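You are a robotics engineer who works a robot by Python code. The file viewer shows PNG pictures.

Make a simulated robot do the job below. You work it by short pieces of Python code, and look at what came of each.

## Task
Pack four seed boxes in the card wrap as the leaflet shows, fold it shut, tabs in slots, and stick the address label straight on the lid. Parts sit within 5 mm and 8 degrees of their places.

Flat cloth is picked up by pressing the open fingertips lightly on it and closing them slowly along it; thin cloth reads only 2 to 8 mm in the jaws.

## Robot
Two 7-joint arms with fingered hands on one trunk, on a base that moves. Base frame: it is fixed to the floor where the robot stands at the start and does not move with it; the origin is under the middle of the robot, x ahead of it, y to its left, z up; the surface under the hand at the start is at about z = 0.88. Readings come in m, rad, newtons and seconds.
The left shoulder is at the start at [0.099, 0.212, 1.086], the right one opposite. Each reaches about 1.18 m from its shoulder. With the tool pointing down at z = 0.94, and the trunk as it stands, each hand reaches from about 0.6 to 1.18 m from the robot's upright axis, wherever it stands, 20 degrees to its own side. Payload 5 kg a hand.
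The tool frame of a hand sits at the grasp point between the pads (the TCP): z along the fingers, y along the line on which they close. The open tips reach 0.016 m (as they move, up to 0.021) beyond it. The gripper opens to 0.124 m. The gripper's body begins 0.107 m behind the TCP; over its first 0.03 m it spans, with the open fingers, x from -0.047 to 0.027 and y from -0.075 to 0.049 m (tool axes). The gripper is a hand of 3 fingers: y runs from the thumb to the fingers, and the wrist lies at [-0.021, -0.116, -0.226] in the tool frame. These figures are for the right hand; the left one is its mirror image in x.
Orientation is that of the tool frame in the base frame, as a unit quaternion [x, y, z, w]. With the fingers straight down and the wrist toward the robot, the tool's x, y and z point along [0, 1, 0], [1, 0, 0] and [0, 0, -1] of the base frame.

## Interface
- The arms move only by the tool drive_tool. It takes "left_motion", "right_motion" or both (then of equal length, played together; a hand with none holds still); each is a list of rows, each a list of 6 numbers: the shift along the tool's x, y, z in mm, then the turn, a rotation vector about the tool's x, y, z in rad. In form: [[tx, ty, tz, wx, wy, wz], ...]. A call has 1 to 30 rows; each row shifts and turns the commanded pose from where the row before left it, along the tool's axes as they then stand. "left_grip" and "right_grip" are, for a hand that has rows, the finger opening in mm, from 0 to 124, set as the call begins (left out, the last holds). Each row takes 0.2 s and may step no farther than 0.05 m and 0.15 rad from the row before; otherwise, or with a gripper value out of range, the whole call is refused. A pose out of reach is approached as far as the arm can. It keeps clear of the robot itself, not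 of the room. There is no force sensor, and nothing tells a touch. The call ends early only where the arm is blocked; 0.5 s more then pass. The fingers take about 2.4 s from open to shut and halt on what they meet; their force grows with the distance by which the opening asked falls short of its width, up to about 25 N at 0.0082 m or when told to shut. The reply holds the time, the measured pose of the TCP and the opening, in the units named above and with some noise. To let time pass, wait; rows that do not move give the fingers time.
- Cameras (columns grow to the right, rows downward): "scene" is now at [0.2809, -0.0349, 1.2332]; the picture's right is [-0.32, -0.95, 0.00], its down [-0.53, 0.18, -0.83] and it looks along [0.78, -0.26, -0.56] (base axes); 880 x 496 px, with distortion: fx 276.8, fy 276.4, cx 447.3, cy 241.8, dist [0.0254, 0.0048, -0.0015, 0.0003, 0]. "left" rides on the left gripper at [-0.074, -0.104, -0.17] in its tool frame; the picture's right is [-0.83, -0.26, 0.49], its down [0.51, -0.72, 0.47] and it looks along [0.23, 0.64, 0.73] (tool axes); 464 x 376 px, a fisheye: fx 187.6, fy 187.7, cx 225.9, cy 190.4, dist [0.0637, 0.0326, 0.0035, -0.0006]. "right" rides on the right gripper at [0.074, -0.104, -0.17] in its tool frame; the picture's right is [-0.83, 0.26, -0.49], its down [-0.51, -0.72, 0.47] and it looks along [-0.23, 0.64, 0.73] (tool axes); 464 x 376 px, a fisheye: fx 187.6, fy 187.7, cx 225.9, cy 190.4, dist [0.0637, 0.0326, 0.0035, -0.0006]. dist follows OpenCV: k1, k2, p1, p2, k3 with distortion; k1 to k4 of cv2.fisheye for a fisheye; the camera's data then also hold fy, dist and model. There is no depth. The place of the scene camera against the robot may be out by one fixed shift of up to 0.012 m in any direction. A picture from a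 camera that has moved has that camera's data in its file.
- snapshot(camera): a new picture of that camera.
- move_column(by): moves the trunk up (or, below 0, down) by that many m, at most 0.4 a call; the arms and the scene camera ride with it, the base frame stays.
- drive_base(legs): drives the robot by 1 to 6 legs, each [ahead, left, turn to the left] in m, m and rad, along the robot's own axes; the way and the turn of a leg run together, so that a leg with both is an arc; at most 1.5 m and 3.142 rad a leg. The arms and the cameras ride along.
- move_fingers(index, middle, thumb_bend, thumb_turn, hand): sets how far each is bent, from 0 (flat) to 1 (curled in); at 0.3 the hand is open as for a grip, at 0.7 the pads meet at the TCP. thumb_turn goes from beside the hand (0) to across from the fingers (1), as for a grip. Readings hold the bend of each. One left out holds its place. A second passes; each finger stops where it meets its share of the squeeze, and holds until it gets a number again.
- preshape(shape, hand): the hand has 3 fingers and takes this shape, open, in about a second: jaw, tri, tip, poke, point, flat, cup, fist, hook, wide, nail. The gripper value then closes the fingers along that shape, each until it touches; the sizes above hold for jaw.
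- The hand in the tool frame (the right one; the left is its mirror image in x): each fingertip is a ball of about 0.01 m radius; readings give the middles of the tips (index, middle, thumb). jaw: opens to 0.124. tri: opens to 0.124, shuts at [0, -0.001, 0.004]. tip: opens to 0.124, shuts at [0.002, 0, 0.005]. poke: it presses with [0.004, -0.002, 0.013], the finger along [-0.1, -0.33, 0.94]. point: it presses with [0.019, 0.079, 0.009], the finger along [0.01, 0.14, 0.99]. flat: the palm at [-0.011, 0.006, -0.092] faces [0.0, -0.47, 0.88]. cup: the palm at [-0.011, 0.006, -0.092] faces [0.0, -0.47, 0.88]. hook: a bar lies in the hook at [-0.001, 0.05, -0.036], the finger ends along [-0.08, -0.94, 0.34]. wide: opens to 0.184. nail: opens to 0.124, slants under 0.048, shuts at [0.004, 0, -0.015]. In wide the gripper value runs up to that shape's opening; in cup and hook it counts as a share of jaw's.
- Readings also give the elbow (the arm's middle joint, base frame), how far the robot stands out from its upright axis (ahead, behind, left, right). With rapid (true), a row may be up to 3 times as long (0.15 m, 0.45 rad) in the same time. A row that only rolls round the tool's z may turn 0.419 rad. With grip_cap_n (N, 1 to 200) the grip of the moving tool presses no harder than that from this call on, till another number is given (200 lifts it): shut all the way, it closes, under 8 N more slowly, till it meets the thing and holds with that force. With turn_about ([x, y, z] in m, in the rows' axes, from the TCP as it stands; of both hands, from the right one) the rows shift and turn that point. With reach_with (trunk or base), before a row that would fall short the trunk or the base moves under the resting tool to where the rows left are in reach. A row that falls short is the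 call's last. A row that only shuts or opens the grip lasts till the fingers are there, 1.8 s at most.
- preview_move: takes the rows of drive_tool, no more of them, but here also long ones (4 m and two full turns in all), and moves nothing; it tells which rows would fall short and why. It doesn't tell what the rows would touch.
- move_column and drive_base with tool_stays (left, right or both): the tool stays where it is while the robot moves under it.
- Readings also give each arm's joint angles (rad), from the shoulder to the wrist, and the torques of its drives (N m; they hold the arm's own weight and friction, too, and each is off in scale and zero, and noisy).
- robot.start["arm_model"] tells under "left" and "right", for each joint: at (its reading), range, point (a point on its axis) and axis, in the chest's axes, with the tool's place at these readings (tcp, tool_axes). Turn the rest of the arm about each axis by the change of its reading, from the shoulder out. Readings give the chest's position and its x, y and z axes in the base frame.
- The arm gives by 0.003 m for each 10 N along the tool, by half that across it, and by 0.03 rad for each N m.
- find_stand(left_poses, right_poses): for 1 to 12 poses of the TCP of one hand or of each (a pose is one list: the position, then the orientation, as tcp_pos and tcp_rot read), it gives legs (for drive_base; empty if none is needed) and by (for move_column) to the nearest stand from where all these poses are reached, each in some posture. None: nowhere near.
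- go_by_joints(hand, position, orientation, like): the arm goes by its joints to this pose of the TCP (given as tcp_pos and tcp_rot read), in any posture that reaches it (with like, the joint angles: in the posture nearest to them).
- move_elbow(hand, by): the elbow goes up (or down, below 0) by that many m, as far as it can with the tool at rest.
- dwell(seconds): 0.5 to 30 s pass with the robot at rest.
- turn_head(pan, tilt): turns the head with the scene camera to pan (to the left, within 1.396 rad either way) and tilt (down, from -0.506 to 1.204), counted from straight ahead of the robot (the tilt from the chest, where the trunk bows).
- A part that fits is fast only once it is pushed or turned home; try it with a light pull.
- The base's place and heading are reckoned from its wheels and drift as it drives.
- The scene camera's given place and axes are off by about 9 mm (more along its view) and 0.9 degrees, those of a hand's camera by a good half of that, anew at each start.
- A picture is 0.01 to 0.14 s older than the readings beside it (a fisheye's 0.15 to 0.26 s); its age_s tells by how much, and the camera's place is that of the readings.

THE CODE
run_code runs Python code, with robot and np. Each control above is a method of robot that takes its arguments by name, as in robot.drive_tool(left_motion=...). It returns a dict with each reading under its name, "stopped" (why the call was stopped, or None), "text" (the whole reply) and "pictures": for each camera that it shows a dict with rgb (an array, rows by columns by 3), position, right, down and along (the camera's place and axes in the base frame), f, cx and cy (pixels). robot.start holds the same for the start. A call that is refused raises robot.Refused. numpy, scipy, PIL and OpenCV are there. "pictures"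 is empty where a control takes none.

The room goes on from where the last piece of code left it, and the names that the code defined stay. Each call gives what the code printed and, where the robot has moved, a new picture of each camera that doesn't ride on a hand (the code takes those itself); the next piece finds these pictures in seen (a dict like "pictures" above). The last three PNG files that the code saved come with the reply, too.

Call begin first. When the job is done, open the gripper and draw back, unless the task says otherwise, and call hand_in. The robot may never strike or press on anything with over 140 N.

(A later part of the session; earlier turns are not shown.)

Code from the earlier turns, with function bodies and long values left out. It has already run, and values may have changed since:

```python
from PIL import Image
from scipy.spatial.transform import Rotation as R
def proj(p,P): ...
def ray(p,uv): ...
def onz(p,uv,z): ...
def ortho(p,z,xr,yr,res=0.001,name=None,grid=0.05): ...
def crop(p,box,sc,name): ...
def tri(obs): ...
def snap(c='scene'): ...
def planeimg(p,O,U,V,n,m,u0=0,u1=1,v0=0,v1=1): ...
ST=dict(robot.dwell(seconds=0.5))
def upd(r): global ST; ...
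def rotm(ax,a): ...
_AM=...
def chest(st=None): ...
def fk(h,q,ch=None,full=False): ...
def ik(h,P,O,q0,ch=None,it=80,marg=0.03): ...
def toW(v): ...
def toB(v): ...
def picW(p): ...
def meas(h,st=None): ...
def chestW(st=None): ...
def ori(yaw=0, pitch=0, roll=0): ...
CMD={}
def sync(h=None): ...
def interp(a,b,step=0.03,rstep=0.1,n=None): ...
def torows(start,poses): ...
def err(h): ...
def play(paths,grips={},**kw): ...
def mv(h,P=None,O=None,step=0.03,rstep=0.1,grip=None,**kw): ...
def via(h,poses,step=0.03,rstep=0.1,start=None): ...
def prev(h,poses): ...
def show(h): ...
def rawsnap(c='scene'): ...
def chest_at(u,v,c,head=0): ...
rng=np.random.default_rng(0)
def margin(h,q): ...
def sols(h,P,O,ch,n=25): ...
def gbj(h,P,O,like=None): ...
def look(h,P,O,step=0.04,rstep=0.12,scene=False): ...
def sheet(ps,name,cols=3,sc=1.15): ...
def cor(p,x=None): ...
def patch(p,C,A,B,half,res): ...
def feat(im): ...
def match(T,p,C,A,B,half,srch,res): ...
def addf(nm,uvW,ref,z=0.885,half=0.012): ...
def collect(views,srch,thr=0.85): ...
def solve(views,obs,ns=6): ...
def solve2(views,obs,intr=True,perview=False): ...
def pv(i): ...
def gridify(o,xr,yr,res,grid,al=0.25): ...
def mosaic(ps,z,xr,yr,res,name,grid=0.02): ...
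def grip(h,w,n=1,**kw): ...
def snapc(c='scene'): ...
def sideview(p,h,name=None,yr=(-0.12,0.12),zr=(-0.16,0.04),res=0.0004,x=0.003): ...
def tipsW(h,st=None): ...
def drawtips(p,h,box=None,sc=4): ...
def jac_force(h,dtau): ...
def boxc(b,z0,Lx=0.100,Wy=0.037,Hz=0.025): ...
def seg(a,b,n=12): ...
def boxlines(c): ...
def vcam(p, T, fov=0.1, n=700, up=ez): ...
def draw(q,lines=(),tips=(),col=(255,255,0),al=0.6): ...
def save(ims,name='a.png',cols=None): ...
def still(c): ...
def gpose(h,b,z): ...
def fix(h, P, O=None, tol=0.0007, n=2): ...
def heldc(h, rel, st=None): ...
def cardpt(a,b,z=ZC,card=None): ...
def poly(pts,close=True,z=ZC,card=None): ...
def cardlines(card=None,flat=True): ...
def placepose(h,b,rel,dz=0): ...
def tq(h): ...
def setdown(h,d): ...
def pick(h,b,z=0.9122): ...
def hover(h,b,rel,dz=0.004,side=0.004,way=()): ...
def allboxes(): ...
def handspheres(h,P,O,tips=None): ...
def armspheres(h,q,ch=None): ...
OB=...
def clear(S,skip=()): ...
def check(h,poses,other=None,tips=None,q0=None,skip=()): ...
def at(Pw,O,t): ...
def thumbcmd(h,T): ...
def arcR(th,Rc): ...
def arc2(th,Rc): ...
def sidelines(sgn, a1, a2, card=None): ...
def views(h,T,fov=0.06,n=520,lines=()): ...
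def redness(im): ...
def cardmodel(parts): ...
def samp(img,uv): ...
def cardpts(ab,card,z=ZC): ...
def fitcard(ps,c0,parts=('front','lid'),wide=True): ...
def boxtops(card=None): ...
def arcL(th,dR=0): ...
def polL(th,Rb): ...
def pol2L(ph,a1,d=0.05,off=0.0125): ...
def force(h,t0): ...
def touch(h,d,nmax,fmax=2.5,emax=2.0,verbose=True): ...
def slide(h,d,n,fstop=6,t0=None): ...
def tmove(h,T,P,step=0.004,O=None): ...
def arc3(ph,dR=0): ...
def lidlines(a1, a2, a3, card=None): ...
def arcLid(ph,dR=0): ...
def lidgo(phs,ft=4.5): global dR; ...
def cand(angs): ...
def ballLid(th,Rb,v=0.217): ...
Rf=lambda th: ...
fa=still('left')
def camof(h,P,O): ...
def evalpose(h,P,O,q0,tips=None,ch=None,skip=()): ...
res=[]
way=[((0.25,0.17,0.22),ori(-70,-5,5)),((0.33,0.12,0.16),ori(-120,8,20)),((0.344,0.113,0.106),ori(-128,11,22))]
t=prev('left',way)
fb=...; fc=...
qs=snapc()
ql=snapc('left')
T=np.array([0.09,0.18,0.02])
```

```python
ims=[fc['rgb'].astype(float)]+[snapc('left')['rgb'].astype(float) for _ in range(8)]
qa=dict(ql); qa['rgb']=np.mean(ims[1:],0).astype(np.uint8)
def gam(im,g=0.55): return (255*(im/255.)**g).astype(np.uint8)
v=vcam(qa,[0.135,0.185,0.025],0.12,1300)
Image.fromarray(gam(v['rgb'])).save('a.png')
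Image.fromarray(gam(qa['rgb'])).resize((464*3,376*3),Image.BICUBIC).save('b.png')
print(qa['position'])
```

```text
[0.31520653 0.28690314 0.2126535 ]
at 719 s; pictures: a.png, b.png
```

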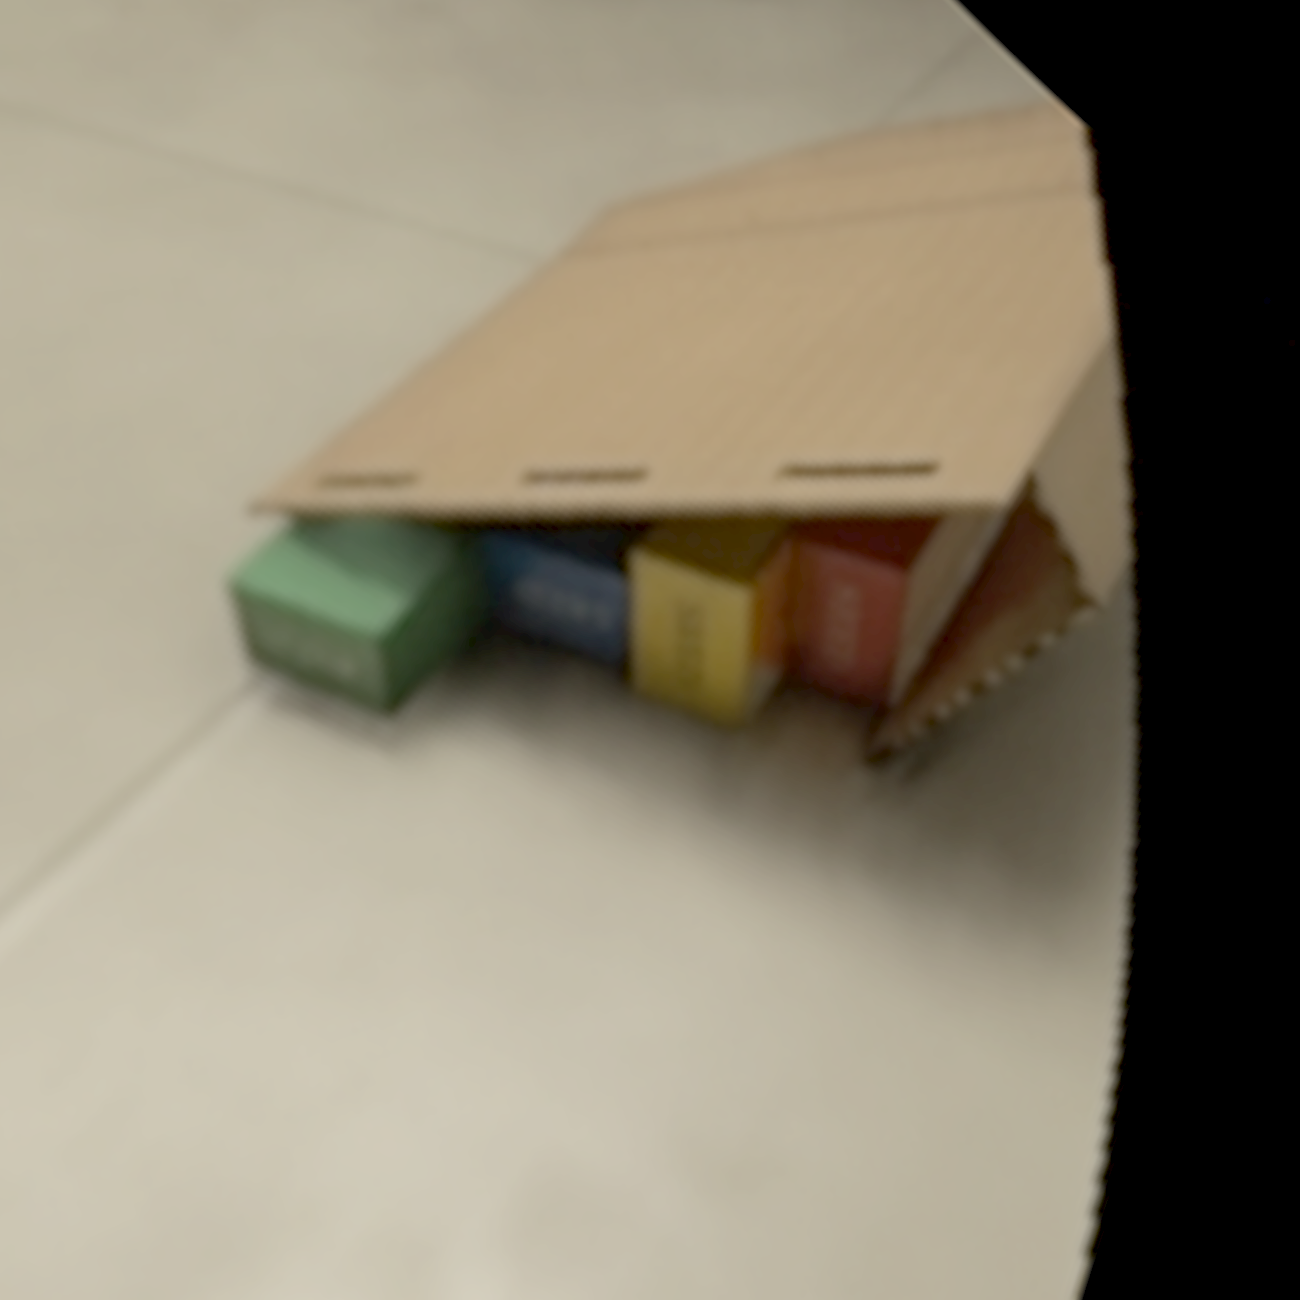

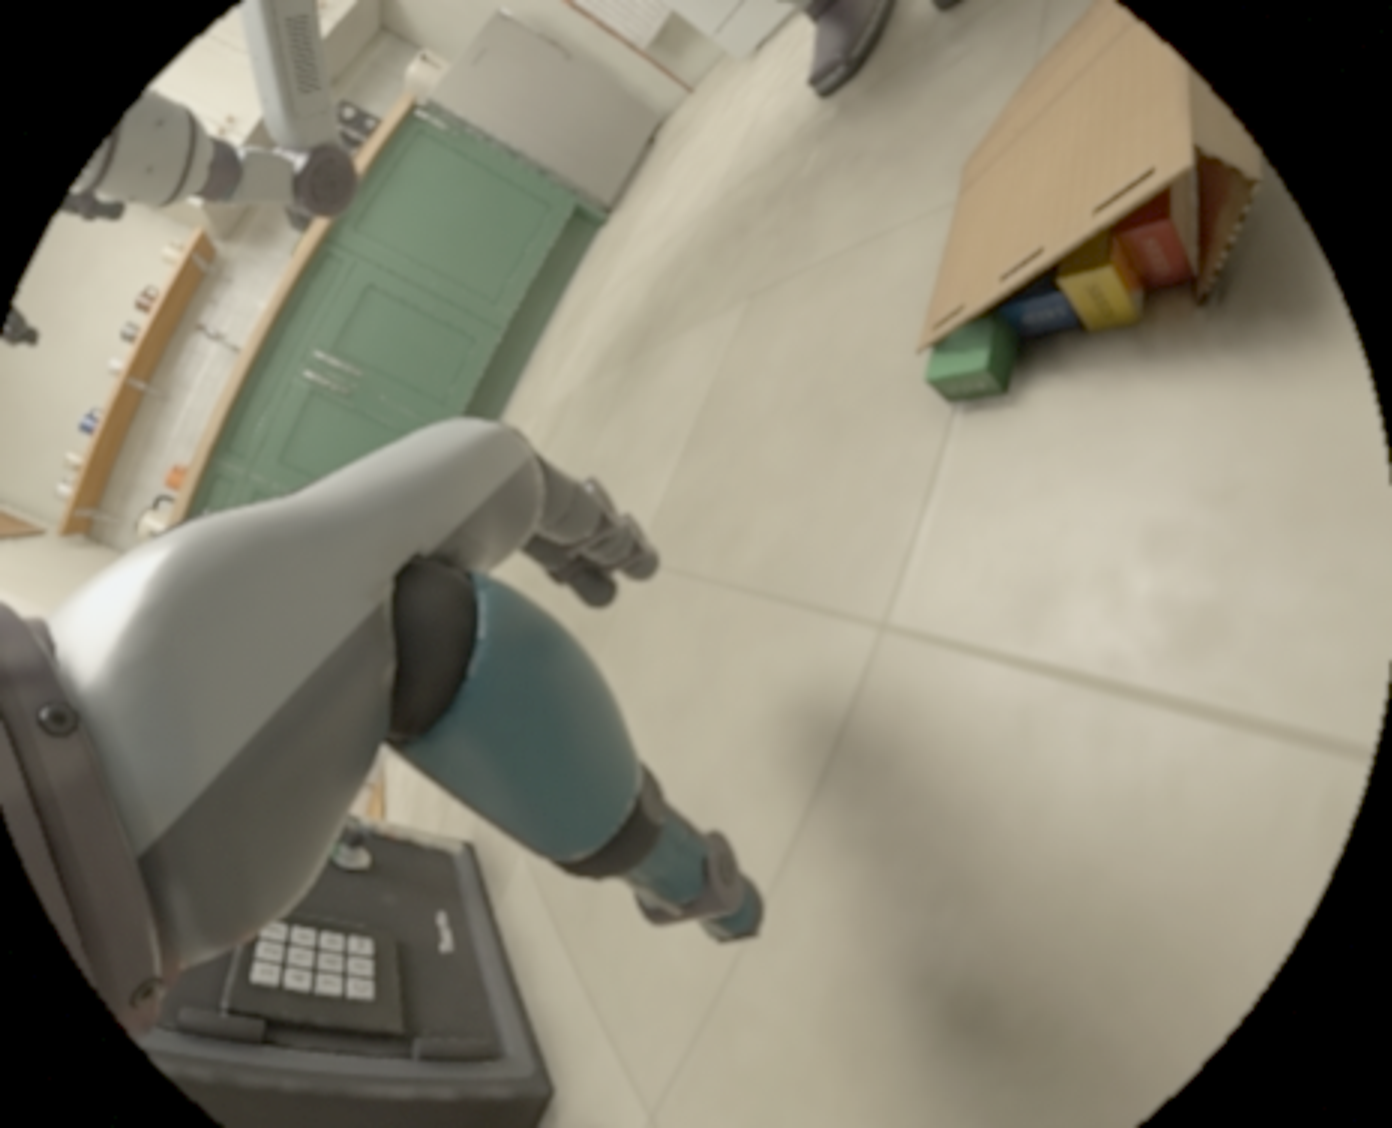

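```python
T=np.array([0.09,0.18,0.02])
va,vb,vc_=[vcam(x,T,0.14,700) for x in (fa,fb,fc)]
pts={'FL':[(va,(183,162)),(vb,(168,228)),(vc_,(490,332))],
'FR':[(va,(561,229)),(vb,(571,227)),(vc_,(95,348))],
'H1L':[(va,(176,522)),(vb,(185,587))],'H1R':[(va,(577,524)),(vb,(567,520))],
'H2L':[(va,(172,621)),(vb,(190,668))],'H2R':[(va,(586,602)),(vb,(568,583)),(vc_,(275,188))],
'WF':[(va,(142,215)),(vb,(133,264)),(vc_,(540,380))],'WB':[(va,(132,514)),(vb,(142,558))]}
PT={}
for k,o in pts.items():
    X,e=tri(o); PT[k]=X; print(k,X.round(4),e)
print(onz(vc_,(428,465),0.0))
for uv in [(633,852),(753,880),(645,831),(759,856)]:
    print(onz(qs,np.array(uv)/2-0.25,0.0).round(3),onz(qs,np.array(uv)/2-0.25,0.02).round(3))
print(_AM['left']['rng'].round(2)); print(_AM['right']['rng'].round(2))
Image.fromarray(vcam(fa,[0.0,0.18,0.03],0.2,900)['rgb']).save('a.png')
```

```text
FL [0.1393 0.2452 0.0829] [0.0011, 0.0008, 0.0013]
FR [0.14   0.0939 0.0284] [0.0016, 0.0013, 0.0012]
H1L [0.0204 0.242  0.0871] [0.0001, 0.0001]
H1R [0.0214 0.0938 0.0339] [0.0006, 0.0006]
H2L [-0.0091  0.2416  0.0851] [0.0007, 0.0007]
H2R [-0.0076  0.0903  0.0287] [0.0001, 0.0003, 0.0001]
WF [0.1273 0.2596 0.0617] [0.001, 0.0013, 0.001]
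WB [0.0235 0.2579 0.0666] [0.0003, 0.0003]
[[0.11729233 0.22501983 0.        ]]
[[-0.135  0.27   0.   ]] [[-0.135  0.262  0.02 ]]
[[-0.134  0.101  0.   ]] [[-0.134  0.097  0.02 ]]
[[-0.11   0.265  0.   ]] [[-0.111  0.258  0.02 ]]
[[-0.108  0.102  0.   ]] [[-0.109  0.098  0.02 ]]
[[-1.15  2.97]
 [-0.4   2.57]
 [-2.57  2.57]
 [ 0.03  2.51]
 [-2.86  2.86]
 [-2.01  2.01]
 [-3.    3.  ]]
[[-1.15  2.97]
 [-0.4   2.57]
 [-2.57  2.57]
 [ 0.03  2.51]
 [-2.86  2.86]
 [-2.01  2.01]
 [-3.    3.  ]]
at 719 s; pictures: a.png
```

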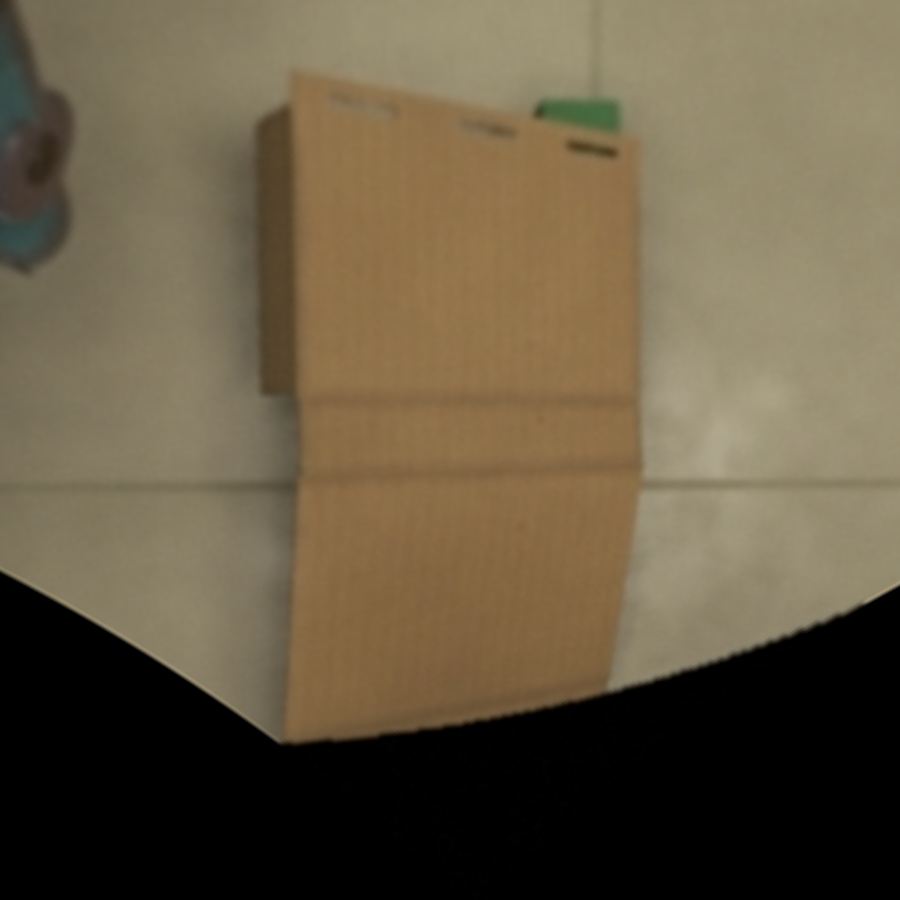

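```python
def nrm(v): v=np.asarray(v,float); return v/np.linalg.norm(v)
def Rot(ax,deg): return R.from_rotvec(nrm(ax)*np.radians(deg)).as_matrix()
e2=nrm(PT['H2L']-PT['H2R']); d=np.array([-0.138,0.101,0.002])-PT['H2R']; d=nrm(d-e2*(d@e2)); e1=-d; e3=np.cross(e1,e2)
print(e1,e2,e3)
Pp=PT['H2L']+0.026*d-0.022*e2-0.0014*e3; print(Pp)
def handO(var,gam,tilt,E=(e1,e2,e3)):
    a1,a2,a3=E
    z=-a2*np.cos(np.radians(gam))+a1*np.sin(np.radians(gam)); y=a3*(1 if var=='A' else -1)
    O=np.c_[np.cross(y,z),y,z]
    return Rot(np.cross(a3,z),tilt)@O    # tilt>0: fingers dip into the outer face
ch=chestW()
for var in 'AB':
  for gam in (0,25,45):
    for tilt in (0,15):
        O=handO(var,gam,tilt)
        tips=[[-0.008,0.028,0.005],[0.016,0.028,0.005],[0,-0.028,0.004]]
        S=handspheres('left',Pp,O,tips); cf=(S[:,2]-S[:,3]).min()
        ss=sols('left',Pp,O,ch,14)
        out=[]
        for m,q,el in ss[:14]:
            c=min(clear(armspheres('left',q,ch)).values())
            out.append((round(min(m,0.5),2),round(c,3),np.round(q,1).tolist()))
        out=[o for o in out if o[1]>0.0]
        print(var,gam,tilt,'floor %.3f'%cf,out[:2])
```

```text
[ 0.97652978 -0.0666834   0.20479971] [-0.00922746  0.9370395   0.34910145] [-0.21518469 -0.34279775  0.91443166]
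[-0.03397546  0.22324651  0.07077531]
A 0 0 floor -0.010 []
A 0 15 floor 0.035 [(0.34, np.float64(0.058), [0.9, 0.8, -0.7, 0.9, 2.5, -1.7, -2.6]), (0.32, np.float64(0.058), [0.9, 0.7, -0.6, 0.9, 2.5, -1.7, -2.6])]
A 25 0 floor -0.042 []
A 25 15 floor 0.011 [(0.49, np.float64(0.031), [0.7, 0.8, -0.6, 1.0, -0.3, 1.5, 0.3]), (0.43, np.float64(0.031), [0.6, 0.6, -0.3, 1.0, -0.6, 1.6, 0.4])]
A 45 0 floor -0.069 []
A 45 15 floor -0.020 [(0.5, np.float64(0.001), [0.6, 0.7, -0.6, 1.0, -0.0, 1.5, 0.0]), (0.5, np.float64(0.001), [0.7, 0.8, -0.9, 1.0, 0.2, 1.5, -0.1])]
B 0 0 floor 0.019 [(0.5, np.float64(0.102), [0.4, 1.0, -0.4, 1.7, 1.5, -0.7, 1.3]), (0.5, np.float64(0.17), [0.3, 0.7, -0.0, 1.7, -1.9, 1.0, -1.9])]
B 0 15 floor 0.031 [(0.5, np.float64(0.14), [0.3, 0.5, 0.1, 1.8, 0.8, -1.1, 1.4]), (0.5, np.float64(0.114), [0.3, 0.4, 0.2, 1.8, 0.8, -1.2, 1.3])]
B 25 0 floor 0.012 [(0.5, np.float64(0.107), [0.2, 0.4, 0.2, 1.7, -1.8, 0.9, -2.0]), (0.5, np.float64(0.058), [0.8, 1.2, -1.1, 1.7, -2.1, -0.2, -0.9])]
B 25 15 floor 0.027 [(0.5, np.float64(0.01), [0.2, 0.2, 0.3, 1.9, 0.8, -1.0, 1.4]), (0.25, np.float64(0.049), [1.2, 1.2, -1.7, 1.9, 2.6, 0.4, 0.8])]
B 45 0 floor 0.006 [(0.5, np.float64(0.129), [0.1, 0.5, -0.0, 1.7, -1.5, 0.3, -2.0]), (0.5, np.float64(0.13), [0.1, 0.5, -0.0, 1.7, -1.5, 0.3, -2.0])]
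B 45 15 floor 0.019 [(0.5, np.float64(0.072), [0.6, 1.1, -1.0, 1.8, -0.7, -0.5, -2.1]), (0.5, np.float64(0.036), [0.1, 0.2, 0.2, 1.8, 0.8, -0.6, 1.8])]
at 719 s; pictures: none, as the robot has not moved
```

```python
def simpath(h,poses,q0,ch,tips=None,verbose=True,skip=()):
    q=np.array(q0,float); out=[]
    for P,O in poses:
        q,e,m,c1,c2=evalpose(h,P,O,q,tips,ch,skip); out.append((q.copy(),e,m,c1,c2))
    if verbose: print('  maxerr %.4f minmarg %.2f hand %.3f arm %.3f'%(max(o[1] for o in out),min(o[2] for o in out),min(o[3] for o in out),min(o[4] for o in out)),'q0',np.round(out[0][0],1),'mid',np.round(out[len(out)//2][0],1),'end',np.round(out[-1][0],1))
    return out
tips=[[-0.008,0.012,0.005],[0.016,0.012,0.005],[0,-0.012,0.004]]
for var,gam,tilt in (('A',0,15),('A',15,15),('B',0,0),('B',25,0),('B',45,0)):
    O=handO(var,gam,tilt); ss=sols('left',Pp,O,ch,30)
    O1=handO(var,gam,0,(np.array([1.,0,0]),np.array([0,1.,0]),np.array([0,0,1.])))
    poses=[(Pp,O),(Pp+[0.02,0,0.06],Rot([0,1,0],30)@O1),(Pp+[0.02,0,0.2],Rot([0,1,0],60)@O1)]+[(np.array([0.0,0.22,0.35]),Rot([0,1,0],a)@O1) for a in (90,135,180)]
    path=via('left',poses,0.03,0.1,start=poses[0])
    print(var,gam,tilt)
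    done=set()
    for m,q,el in ss:
        key=(np.sign(q[5]),np.sign(q[4]))
        if key in done or min(clear(armspheres('left',q,ch)).values())<0.02: continue
        done.add(key); simpath('left',path,q,ch,tips)
```

```text
A 0 15
  maxerr 0.0014 minmarg 0.00 hand -0.032 arm -0.035 q0 [ 1.4  0.9 -1.8  0.9  0.1  1.6  0.2] mid [ 0.6  1.2 -0.8  1.6  0.4  1.1  1.6] end [-0.4  2.4 -0.3  2.   0.9  0.9  3. ]
  maxerr 0.0014 minmarg 0.00 hand -0.032 arm -0.035 q0 [ 0.9  0.8 -0.8  0.9 -0.5  1.6  0.5] mid [ 0.6  1.2 -0.8  1.6  0.4  1.1  1.6] end [-0.4  2.4 -0.3  2.   0.9  0.9  3. ]
  maxerr 0.0032 minmarg 0.00 hand -0.032 arm -0.033 q0 [ 0.8  0.7 -0.6  0.9  2.4 -1.7 -2.6] mid [ 0.3  0.8 -0.   1.6  2.9 -1.1 -0.9] end [-0.4  1.6  0.3  2.   2.6 -0.7  1. ]
A 15 15
  maxerr 0.0002 minmarg 0.00 hand -0.003 arm -0.011 q0 [ 1.2  0.9 -1.7  1.   0.3  1.5 -0. ] mid [ 1.4  1.4 -1.7  1.8  0.8  1.   1.2] end [-0.4  2.5 -0.3  1.9  0.7  1.   3. ]
  maxerr 0.0002 minmarg 0.00 hand -0.003 arm -0.011 q0 [ 0.8  0.8 -0.9  1.  -0.3  1.5  0.3] mid [ 0.6  1.4 -0.8  1.8  0.6  0.9  1.4] end [-0.4  2.5 -0.3  1.9  0.7  1.   3. ]
  maxerr 0.0002 minmarg 0.00 hand -0.003 arm -0.006 q0 [ 0.7  0.7 -0.4  1.   2.5 -1.6 -2.7] mid [ 0.1  0.9  0.   1.8  2.9 -0.8 -1.1] end [-0.4  1.8  0.3  1.9  2.7 -0.9  0.9]
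  maxerr 0.2071 minmarg 0.00 hand -0.003 arm -0.011 q0 [ 1.5  0.9 -2.2  1.  -2.6 -1.6  3. ] mid [ 0.2  0.6  0.3  1.8 -0.8  1.   2.4] end [-0.4  2.5 -0.3  1.9  0.7  1.   3. ]
B 0 0
  maxerr 0.2539 minmarg 0.00 hand 0.026 arm 0.075 q0 [ 0.4  0.9 -0.3  1.7  1.5 -0.8  1.3] mid [ 0.9  1.  -0.5  1.5  2.3 -1.9  2.5] end [ 1.3  1.1 -1.5  1.3  2.9 -2.   3. ]
  maxerr 0.0000 minmarg 0.04 hand 0.026 arm 0.051 q0 [ 0.8  1.2 -1.   1.7 -1.3  0.4 -1.9] mid [ 1.2  1.2 -1.   1.5 -0.7  1.7 -0.8] end [ 1.2  1.1 -1.3  1.4  0.3  1.8  0.6]
  maxerr 0.3101 minmarg 0.00 hand 0.026 arm 0.092 q0 [ 1.8 -0.1  2.3  1.7  2.3  1.5  2.6] mid [ 1.9 -0.2  2.   1.9  1.   2.   3. ] end [ 0.9  1.  -0.8  1.4  0.1  1.8  0.8]
  maxerr 0.1439 minmarg 0.00 hand 0.026 arm 0.066 q0 [ 1.8  1.1 -2.3  1.7 -2.7 -0.2 -0.2] mid [ 2.   0.9 -2.6  1.3 -2.9 -1.7  1.7] end [ 1.9  0.9 -2.6  1.4 -2.6 -2.   3. ]
B 25 0
  maxerr 0.2212 minmarg 0.00 hand 0.019 arm 0.044 q0 [ 0.2  0.6 -0.   1.7  1.5 -0.6  1.2] mid [ 0.7  1.1 -0.2  1.8  2.  -1.7  2.9] end [ 2.   0.9 -2.4  1.4  2.9 -2.   3. ]
  maxerr 0.2212 minmarg 0.00 hand 0.019 arm 0.023 q0 [ 0.9  1.2 -1.3  1.7  1.2  0.2  2.1] mid [ 2.1  1.3 -2.   1.8  2.5 -1.3  2.6] end [ 2.   0.9 -2.4  1.4  2.9 -2.   3. ]
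  maxerr 0.2013 minmarg 0.00 hand 0.019 arm 0.046 q0 [ 0.8  1.2 -1.2  1.7 -2.  -0.2 -1. ] mid [ 2.1  1.  -2.6  1.5 -2.9 -1.3  1.8] end [ 2.   0.8 -2.6  1.4 -2.9 -2.   3. ]
  maxerr 0.0186 minmarg 0.00 hand 0.019 arm 0.087 q0 [ 0.2  0.4  0.2  1.7 -1.8  0.9 -2. ] mid [ 0.6  0.8  0.   1.8 -1.3  2.  -0.1] end [ 1.1  1.  -1.   1.3 -0.   2.   1. ]
B 45 0
  maxerr 0.0717 minmarg 0.00 hand 0.013 arm 0.048 q0 [ 0.3  1.  -0.6  1.7 -1.8 -0.2 -1.2] mid [ 0.7  1.1 -0.3  2.  -1.3  1.6  0.1] end [ 1.6  1.  -1.7  1.3 -0.1  2.   0.9]
  maxerr 0.0717 minmarg 0.00 hand 0.013 arm 0.055 q0 [ 0.1  0.5 -0.   1.7 -1.4  0.3 -2. ] mid [ 0.7  1.1 -0.2  2.  -1.3  1.7  0.1] end [ 1.6  1.  -1.7  1.3 -0.1  2.   0.9]
  maxerr 0.1923 minmarg 0.00 hand 0.013 arm 0.011 q0 [ 1.   1.1 -1.6  1.7  1.7  0.6  1.9] mid [ 2.6  1.3 -2.5  2.   2.3 -1.1  3. ] end [ 2.1  0.8 -2.6  1.4  2.9 -2.   3. ]
  maxerr 0.1923 minmarg 0.00 hand 0.013 arm 0.011 q0 [ 0.2  0.7 -0.3  1.7  2.5 -0.1  0.6] mid [ 2.6  1.3 -2.5  2.   2.3 -1.1  3. ] end [ 2.1  0.8 -2.6  1.4  2.9 -2.   3. ]
at 719 s; pictures: none, as the robot has not moved
```

```python
for uv in [(535,461),(645,320),(450,520),(575,405),(920,447),(1080,467),(860,447)]:
    print(uv,onz(qs,np.array(uv)/2-0.25,0.0).round(3))
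def jpath(h,q0,q1,ch=None,tips=None,n=20,skip=()):
    ch=ch or chestW(); res={}
    oh='left' if h=='right' else 'right'
    So=np.vstack([handspheres(oh,*meas(oh)),armspheres(oh,ST[oh+'_joint angles'])])
    for t in np.linspace(0,1,n):
        q=np.array(q0)*(1-t)+np.array(q1)*t; P,O=fk(h,q,ch)
        S=np.vstack([handspheres(h,P,O,tips),armspheres(h,q,ch)])
        for k,v in clear(S,skip).items(): res[k]=min(res.get(k,9),v)
        res['other']=min(res.get('other',9),(np.linalg.norm(S[:,None,:3]-So[None,:,:3],axis=2)-S[:,None,3]-So[None,:,3]).min())
    print({k:round(float(v),3) for k,v in res.items() if v<0.15})
OB['parcel']=((-0.14,0.09,0),(0.165,0.265,0.088))
OBp=handO('B',0,5)
qB,e=ik('left',Pp,OBp,[0.6,0.9,-0.6,1.7,-1.5,0.6,-1.9],ch); print(qB.round(2),e)
Ppre=Pp-OBp[:,2]*0.07+[0,0,0.2]
qpre,e=ik('left',Ppre,OBp,qB,ch); print(qpre.round(2),e,Ppre)
q1=check('left',via('left',[([0.25,0.15,0.35],CMD['left'][1])]))
jpath('left',q1,qpre)
```

```text
(535, 461) [[0.461 0.8   0.   ]]
(645, 320) [[0.961 0.802 0.   ]]
(450, 520) [[0.295 0.868 0.   ]]
(575, 405) [[0.631 0.809 0.   ]]
(920, 447) [[0.664 0.012 0.   ]]
(1080, 467) [[ 0.675 -0.33  -0.   ]]
(860, 447) [[0.638 0.141 0.   ]]
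[ 0.55  1.09 -0.63  1.71 -1.72  0.54 -1.64] 1.7888836205328746e-06
[ 0.45  1.77 -0.67  2.11 -1.04  0.26 -1.89] 1.4657129107116139e-05 [-0.03593174  0.2864983   0.30069828]
left ikerr 0.0000 margin 0.52 {} q [ 1.4   0.85 -0.66  1.55  1.89 -1.49 -1.96]
{'counter': -0.019, 'cab': 0.009, 'parcel': 0.126}
at 719 s; pictures: none, as the robot has not moved
```

```python
Ppre=Pp-OBp[:,2]*0.08+[0,0,0.09]
for seed in ([0.3,0.7,0,1.7,-1.9,1.0,-1.9],[0.3,0.4,0.2,1.8,-2.0,1.2,-1.9],[0.5,1.0,-0.4,1.8,-1.7,0.7,-1.8]):
    qpre,e=ik('left',Ppre,OBp,seed,ch); print(qpre.round(2),e,fk('left',qpre,ch,True)[2][3].round(3))
    jpath('left',q1,qpre)
print(Ppre)
```

```text
[ 0.14  0.84  0.21  1.9  -1.79  1.08 -1.78] 2.065134523902219e-06 [-0.499  0.475  0.552]
{'floor': 0.115, 'cab': 0.105, 'parcel': 0.058}
[ 0.23  0.59  0.35  1.9  -1.94  1.35 -1.87] 1.5570510170985417e-06 [-0.519  0.391  0.474]
{'floor': 0.115, 'cab': 0.141, 'parcel': 0.058}
[ 0.12  1.33 -0.17  1.9  -1.48  0.56 -1.74] 3.448165647308907e-05 [-0.378  0.576  0.7  ]
{'counter': 0.099, 'floor': 0.115, 'cab': 0.024, 'parcel': 0.058}
[-0.03621121  0.29553427  0.19497299]
at 719 s; pictures: none, as the robot has not moved
```

```python
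mv('left',[0.25,0.15,0.35],grip=40); show('left')
Ppre=Pp-OBp[:,2]*0.08+[0,0,0.14]
qpre,e=ik('left',Ppre,OBp,[0.14,0.84,0.21,1.9,-1.79,1.08,-1.78],chestW()); print(qpre.round(2))
jpath('left',ST['left_joint angles'],qpre)
gbj('left',Ppre,OBp,qpre); show('left'); print(ST['left_joint angles'],chestW()[0])
q=still('left')
lid=[np.array([PT['H2L'],PT['H2R'],PT['H2R']+0.138*d,PT['H2L']+0.138*d,PT['H2L']]),np.array([PT['H2L'],PT['H1L'],PT['FL'],PT['FR'],PT['H1R'],PT['H2R']])]
save([draw(vcam(q,[0,0.18,0.04],0.2,800),lid)],'a.png')
```

```text
left P [0.2528 0.1485 0.3493] err [ 2.8 -1.5 -0.7] [ 0.34 -0.47 -0.14] w 0.0406 q [1.422, 0.862, -0.698, 1.546, 1.899, -1.466, -1.965] elb [-0.122  0.46   0.554]
[ 0.06  0.88  0.31  2.   -1.76  1.12 -1.72]
{'cab': 0.099, 'parcel': 0.12}
left P [-0.0377  0.2951  0.2442] err [-1.4 -0.5 -0.8] [-0.13  0.01  0.08] w 0.0414 q [0.056, 0.899, 0.293, 1.995, -1.751, 1.091, -1.716] elb [-0.505  0.492  0.586]
[0.056, 0.899, 0.293, 1.995, -1.751, 1.091, -1.716] [-0.34145789 -0.09912577  0.8293    ]
at 730 s; pictures: scene, a.png
```

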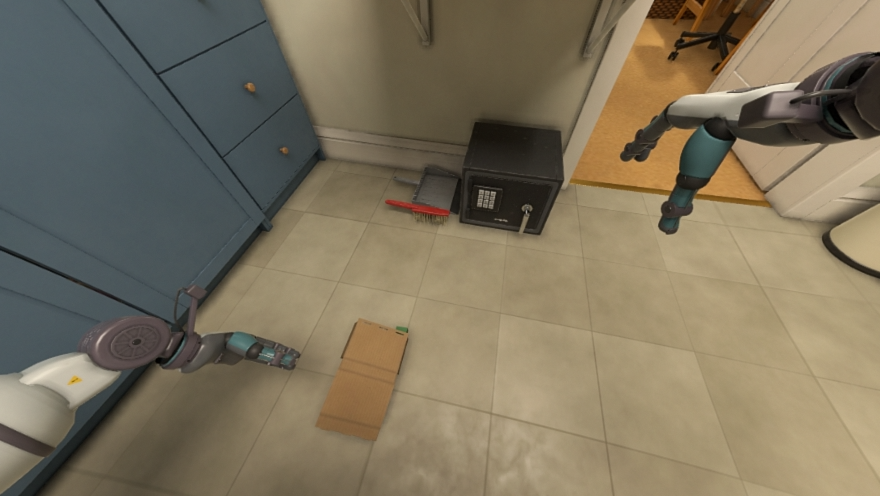

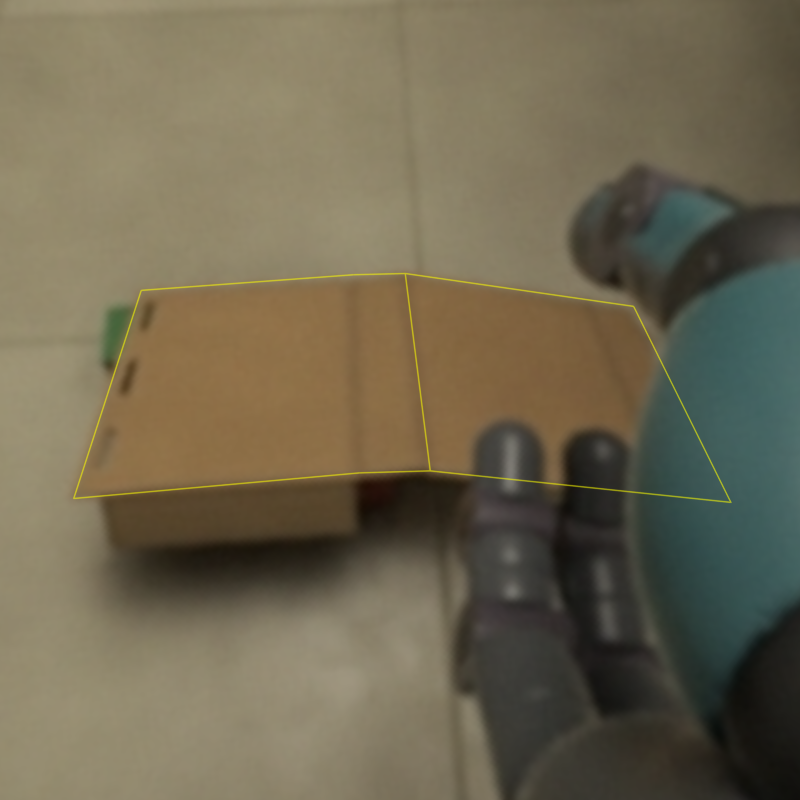

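```python
Pr=np.array([0.24,-0.02,0.12]); Or=ori(100,35)
pr=via('right',[([0.24,-0.2,0.35],ori(60,20)),(Pr,Or)],0.04,0.12)
check('right',pr)
pl=via('left',[(Pp-OBp[:,2]*0.06,OBp)],0.03)
check('left',pl,skip=('parcel',))
```

```text
right ikerr 0.0001 margin 0.21 {} q [ 1.35  0.23 -0.79  0.92  1.91 -1.21 -1.84]
left ikerr 0.0000 margin 0.57 {'floor': 0.049} q [ 0.28  0.78  0.01  1.71 -1.84  0.98 -1.88]
at 730 s; pictures: none, as the robot has not moved
```

```python
play({'right':pr}); play({'left':pl}); show('left'); show('right')
ql=still('left'); qr=snapc('right')
save([draw(vcam(ql,[0,0.2,0.05],0.15,700),lid,['left']),draw(vcam(qr,[0.04,0.18,0.04],0.2,700),lid,['left'])],'a.png')
```

```text
left P [-0.0361  0.277   0.0948] err [-0.4 -0.5 -1.6] [-0.26  0.06 -0.26] w 0.0414 q [0.279, 0.775, 0.01, 1.703, -1.834, 0.988, -1.885] elb [-0.474  0.449  0.504]
right P [ 0.2427 -0.0209  0.1196] err [ 2.7 -0.9 -0.4] [ 0.07 -0.06  0.15] w 0.1204 q [1.347, 0.22, -0.757, 0.913, 1.878, -1.234, -1.834] elb [-0.073 -0.389  0.415]
at 735 s; pictures: scene, a.png
```

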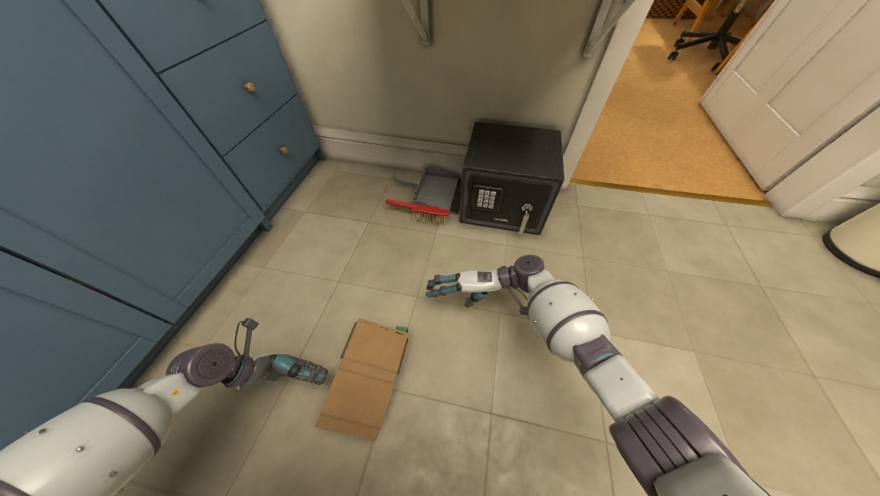

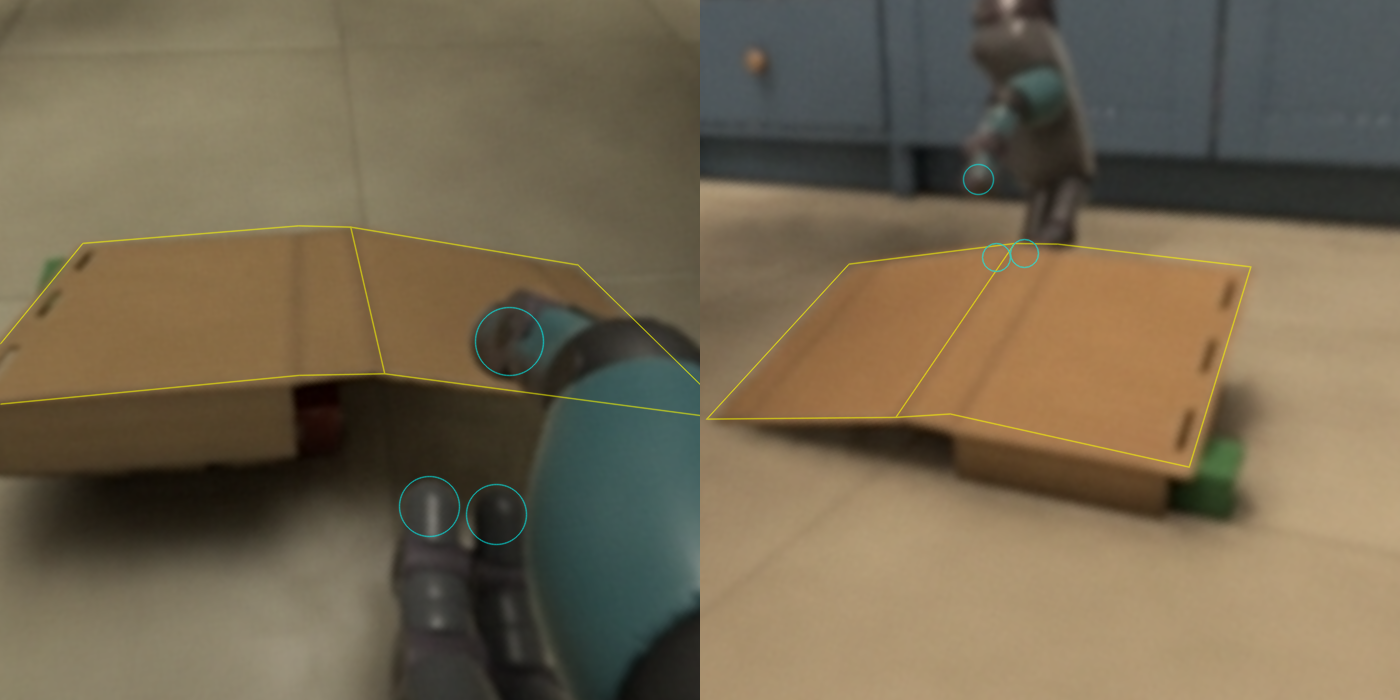

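```python
mv('left',Pp,step=0.012)
grip('left',0,grip_cap_n=20); grip('left',None,2); show('left'); print(ST['left_fingertips'],ST['left_bend'])
def look2(T,fl=0.15,fr=0.2,lines=(),name='a.png'):
    global ql,qr
    ql=still('left'); qr=snapc('right')
    save([gam(draw(vcam(ql,T,fl,700),lines,[]),0.7),gam(draw(vcam(qr,T,fr,700),lines,[]),0.7)],name)
look2([0.03,0.19,0.05],lines=lid)
```

```text
left P [-0.0338  0.2229  0.0712] err [ 0.2 -0.3  0.4] [-0.1  -0.11 -0.11] w 0.0001 q [0.326, 0.707, -0.072, 1.714, -1.951, 0.96, -1.813] elb [-0.471  0.422  0.481]
[[-0.0074, 0.0063, 0.004], [0.0148, 0.0074, 0.0048], [0.0008, -0.0108, 0.0023]] [0.71, 0.71, 0.7, 1.0]
Traceback (most recent call last):
  File "code101", line 8, in <module>
    look2([0.03,0.19,0.05],lines=lid)
    ~~~~~^^^^^^^^^^^^^^^^^^^^^^^^^^^^
  File "code101", line 7, in look2
    save([gam(draw(vcam(ql,T,fl,700),lines,[]),0.7),gam(draw(vcam(qr,T,fr,700),lines,[]),0.7)],name)
          ~~~^^^^^^^^^^^^^^^^^^^^^^^^^^^^^^^^^^^^^^
TypeError: 'int' object is not callable
at 740 s; pictures: scene
```

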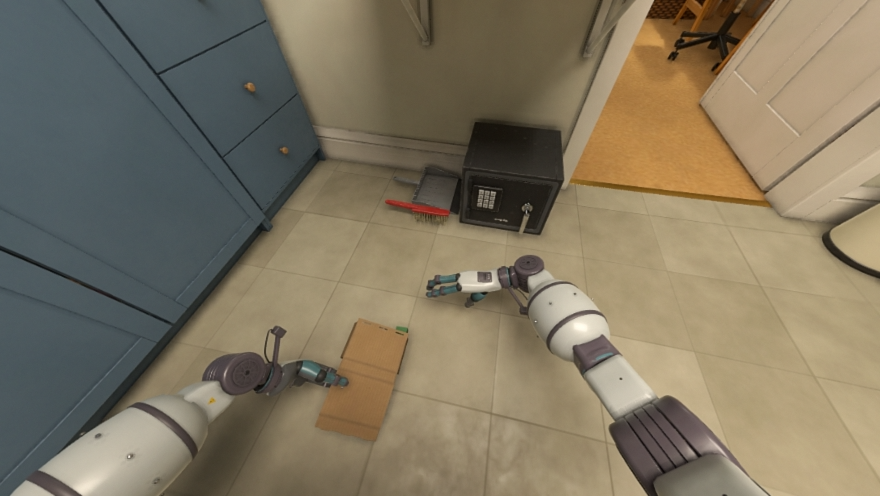

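```python
def gm(im,g=0.6): return (255*(im/255.)**g).astype(np.uint8)
def look2(T,fl=0.15,fr=0.2,lines=(),name='a.png'):
    global ql,qr
    ql=still('left'); qr=snapc('right')
    save([gm(draw(vcam(ql,T,fl,700),lines,[]),0.7),gm(draw(vcam(qr,T,fr,700),lines,[]),0.7)],name)
look2([0.03,0.19,0.05],lines=lid); show('left'); print(ST['left_fingertips'],ST['left_bend'])
```

```text
left P [-0.0337  0.223   0.0712] err [ 0.3 -0.3  0.4] [-0.1  -0.11 -0.11] w 0.0001 q [0.326, 0.707, -0.072, 1.714, -1.95, 0.96, -1.813] elb [-0.471  0.422  0.481]
[[-0.0074, 0.0063, 0.004], [0.0148, 0.0074, 0.0048], [0.0008, -0.0108, 0.0023]] [0.71, 0.71, 0.7, 1.0]
at 740 s; pictures: scene, a.png
```

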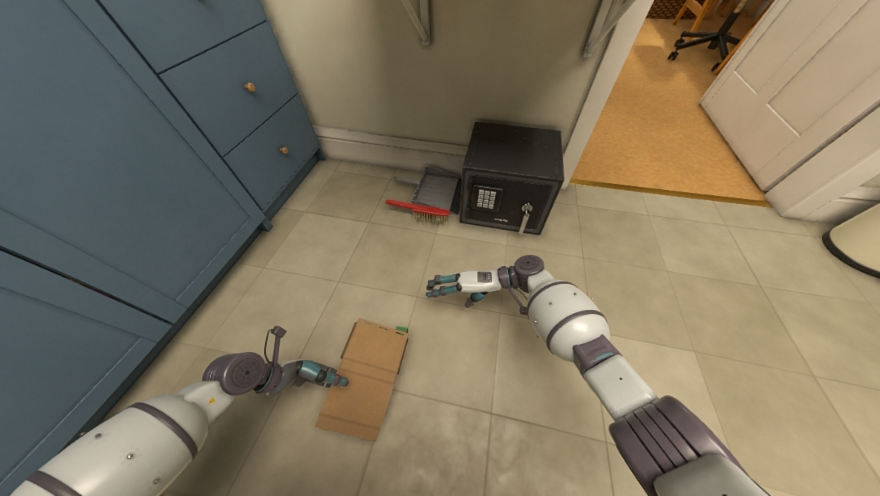

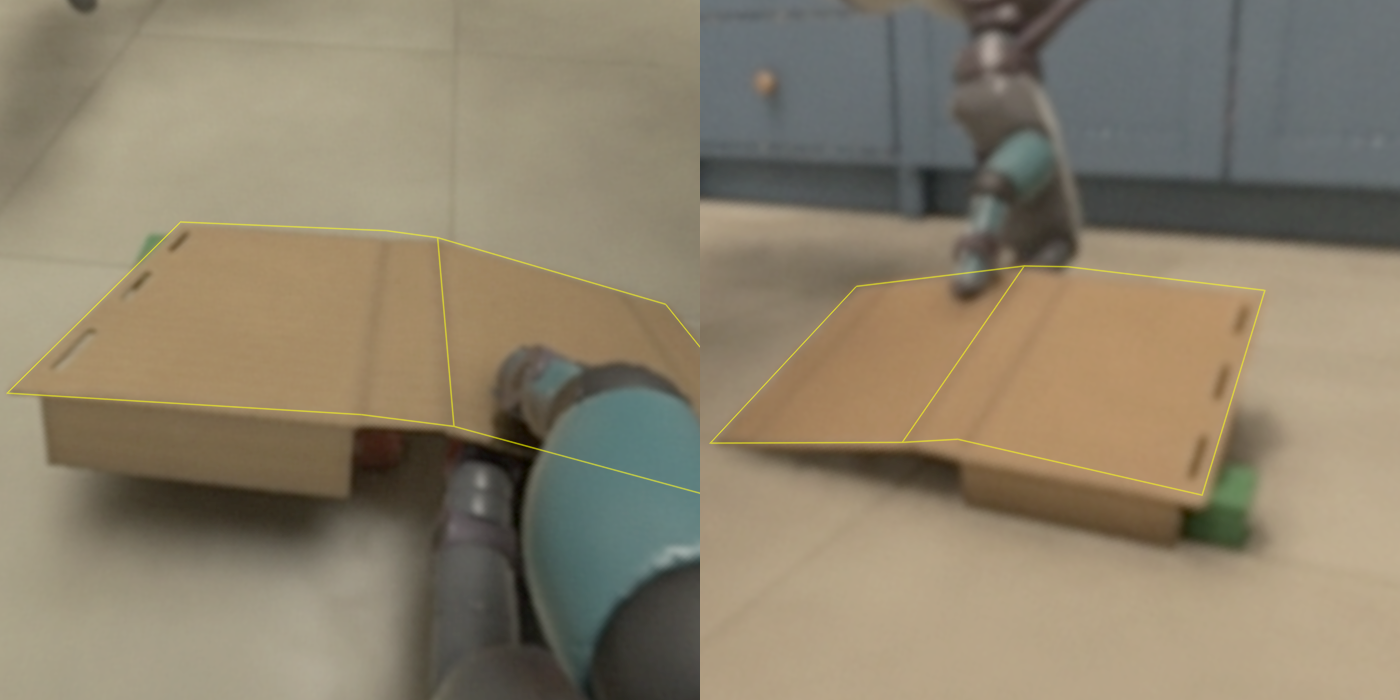

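```python
def rotabout(pose,C,ax,deg,n):
    P,O=pose; C=np.asarray(C,float)
    return [(C+Rot(ax,deg*k/n)@(P-C),Rot(ax,deg*k/n)@O) for k in range(1,n+1)]
G0=CMD['left']
pl=rotabout(CMD['left'],[0.122,0.16,0.0],[0,1,0],20,10)
check('left',pl,skip=('parcel',))
play({'left':pl}); show('left')
look2([0.06,0.18,0.06])
```

```text
left ikerr 0.0000 margin 0.66 {'floor': 0.039} q [ 0.54  0.79 -0.17  1.71 -1.9   1.35 -1.51]
left P [-0.0004  0.2234  0.119 ] err [-0.1  0.2 -0.9] [ 0.12 -0.14 -0.05] w 0.0001 q [0.538, 0.794, -0.166, 1.71, -1.904, 1.351, -1.513] elb [-0.389  0.449  0.48 ]
at 743 s; pictures: scene, a.png
```

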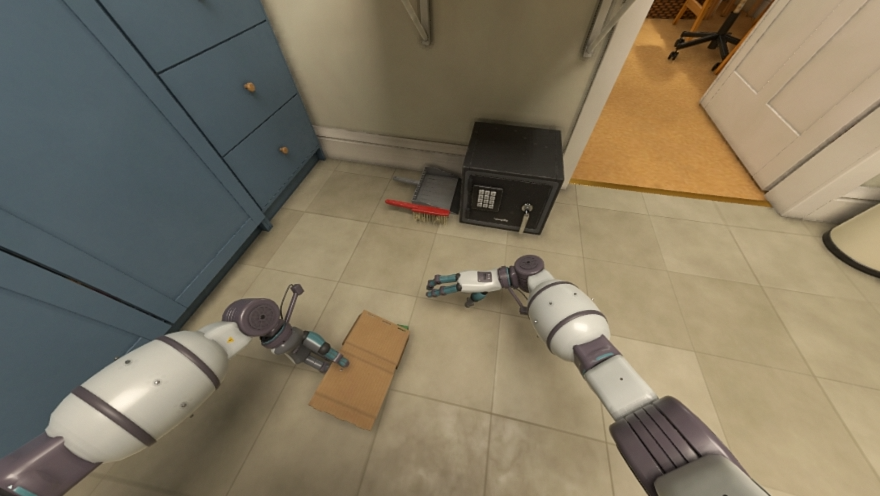

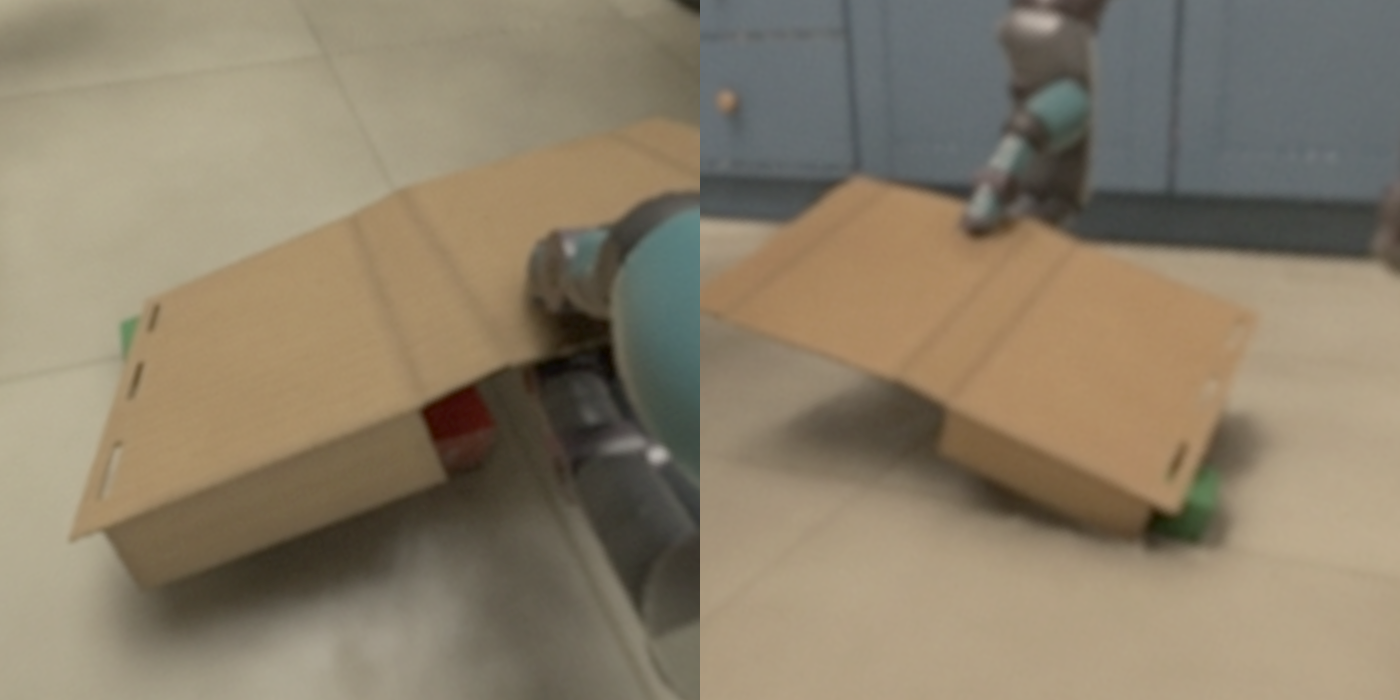

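```python
pl=rotabout(CMD['left'],[0.13,0.16,0.0],[0,1,0],7,4)
P,O=pl[-1]; pl+=interp(pl[-1],(P+[-0.05,0,0.003],O),0.006)
check('left',pl,skip=('parcel',))
play({'left':pl}); show('left')
look2([0.05,0.18,0.06])
```

```text
left ikerr 0.0000 margin 0.52 {} q [ 0.5   0.83 -0.16  1.76 -1.86  1.44 -1.43]
left P [-0.0333  0.2234  0.138 ] err [1.5 0.1 0.2] [-0.2   0.08  0.05] w 0.0001 q [0.508, 0.829, -0.164, 1.751, -1.854, 1.44, -1.436] elb [-0.397  0.461  0.489]
at 747 s; pictures: scene, a.png
```

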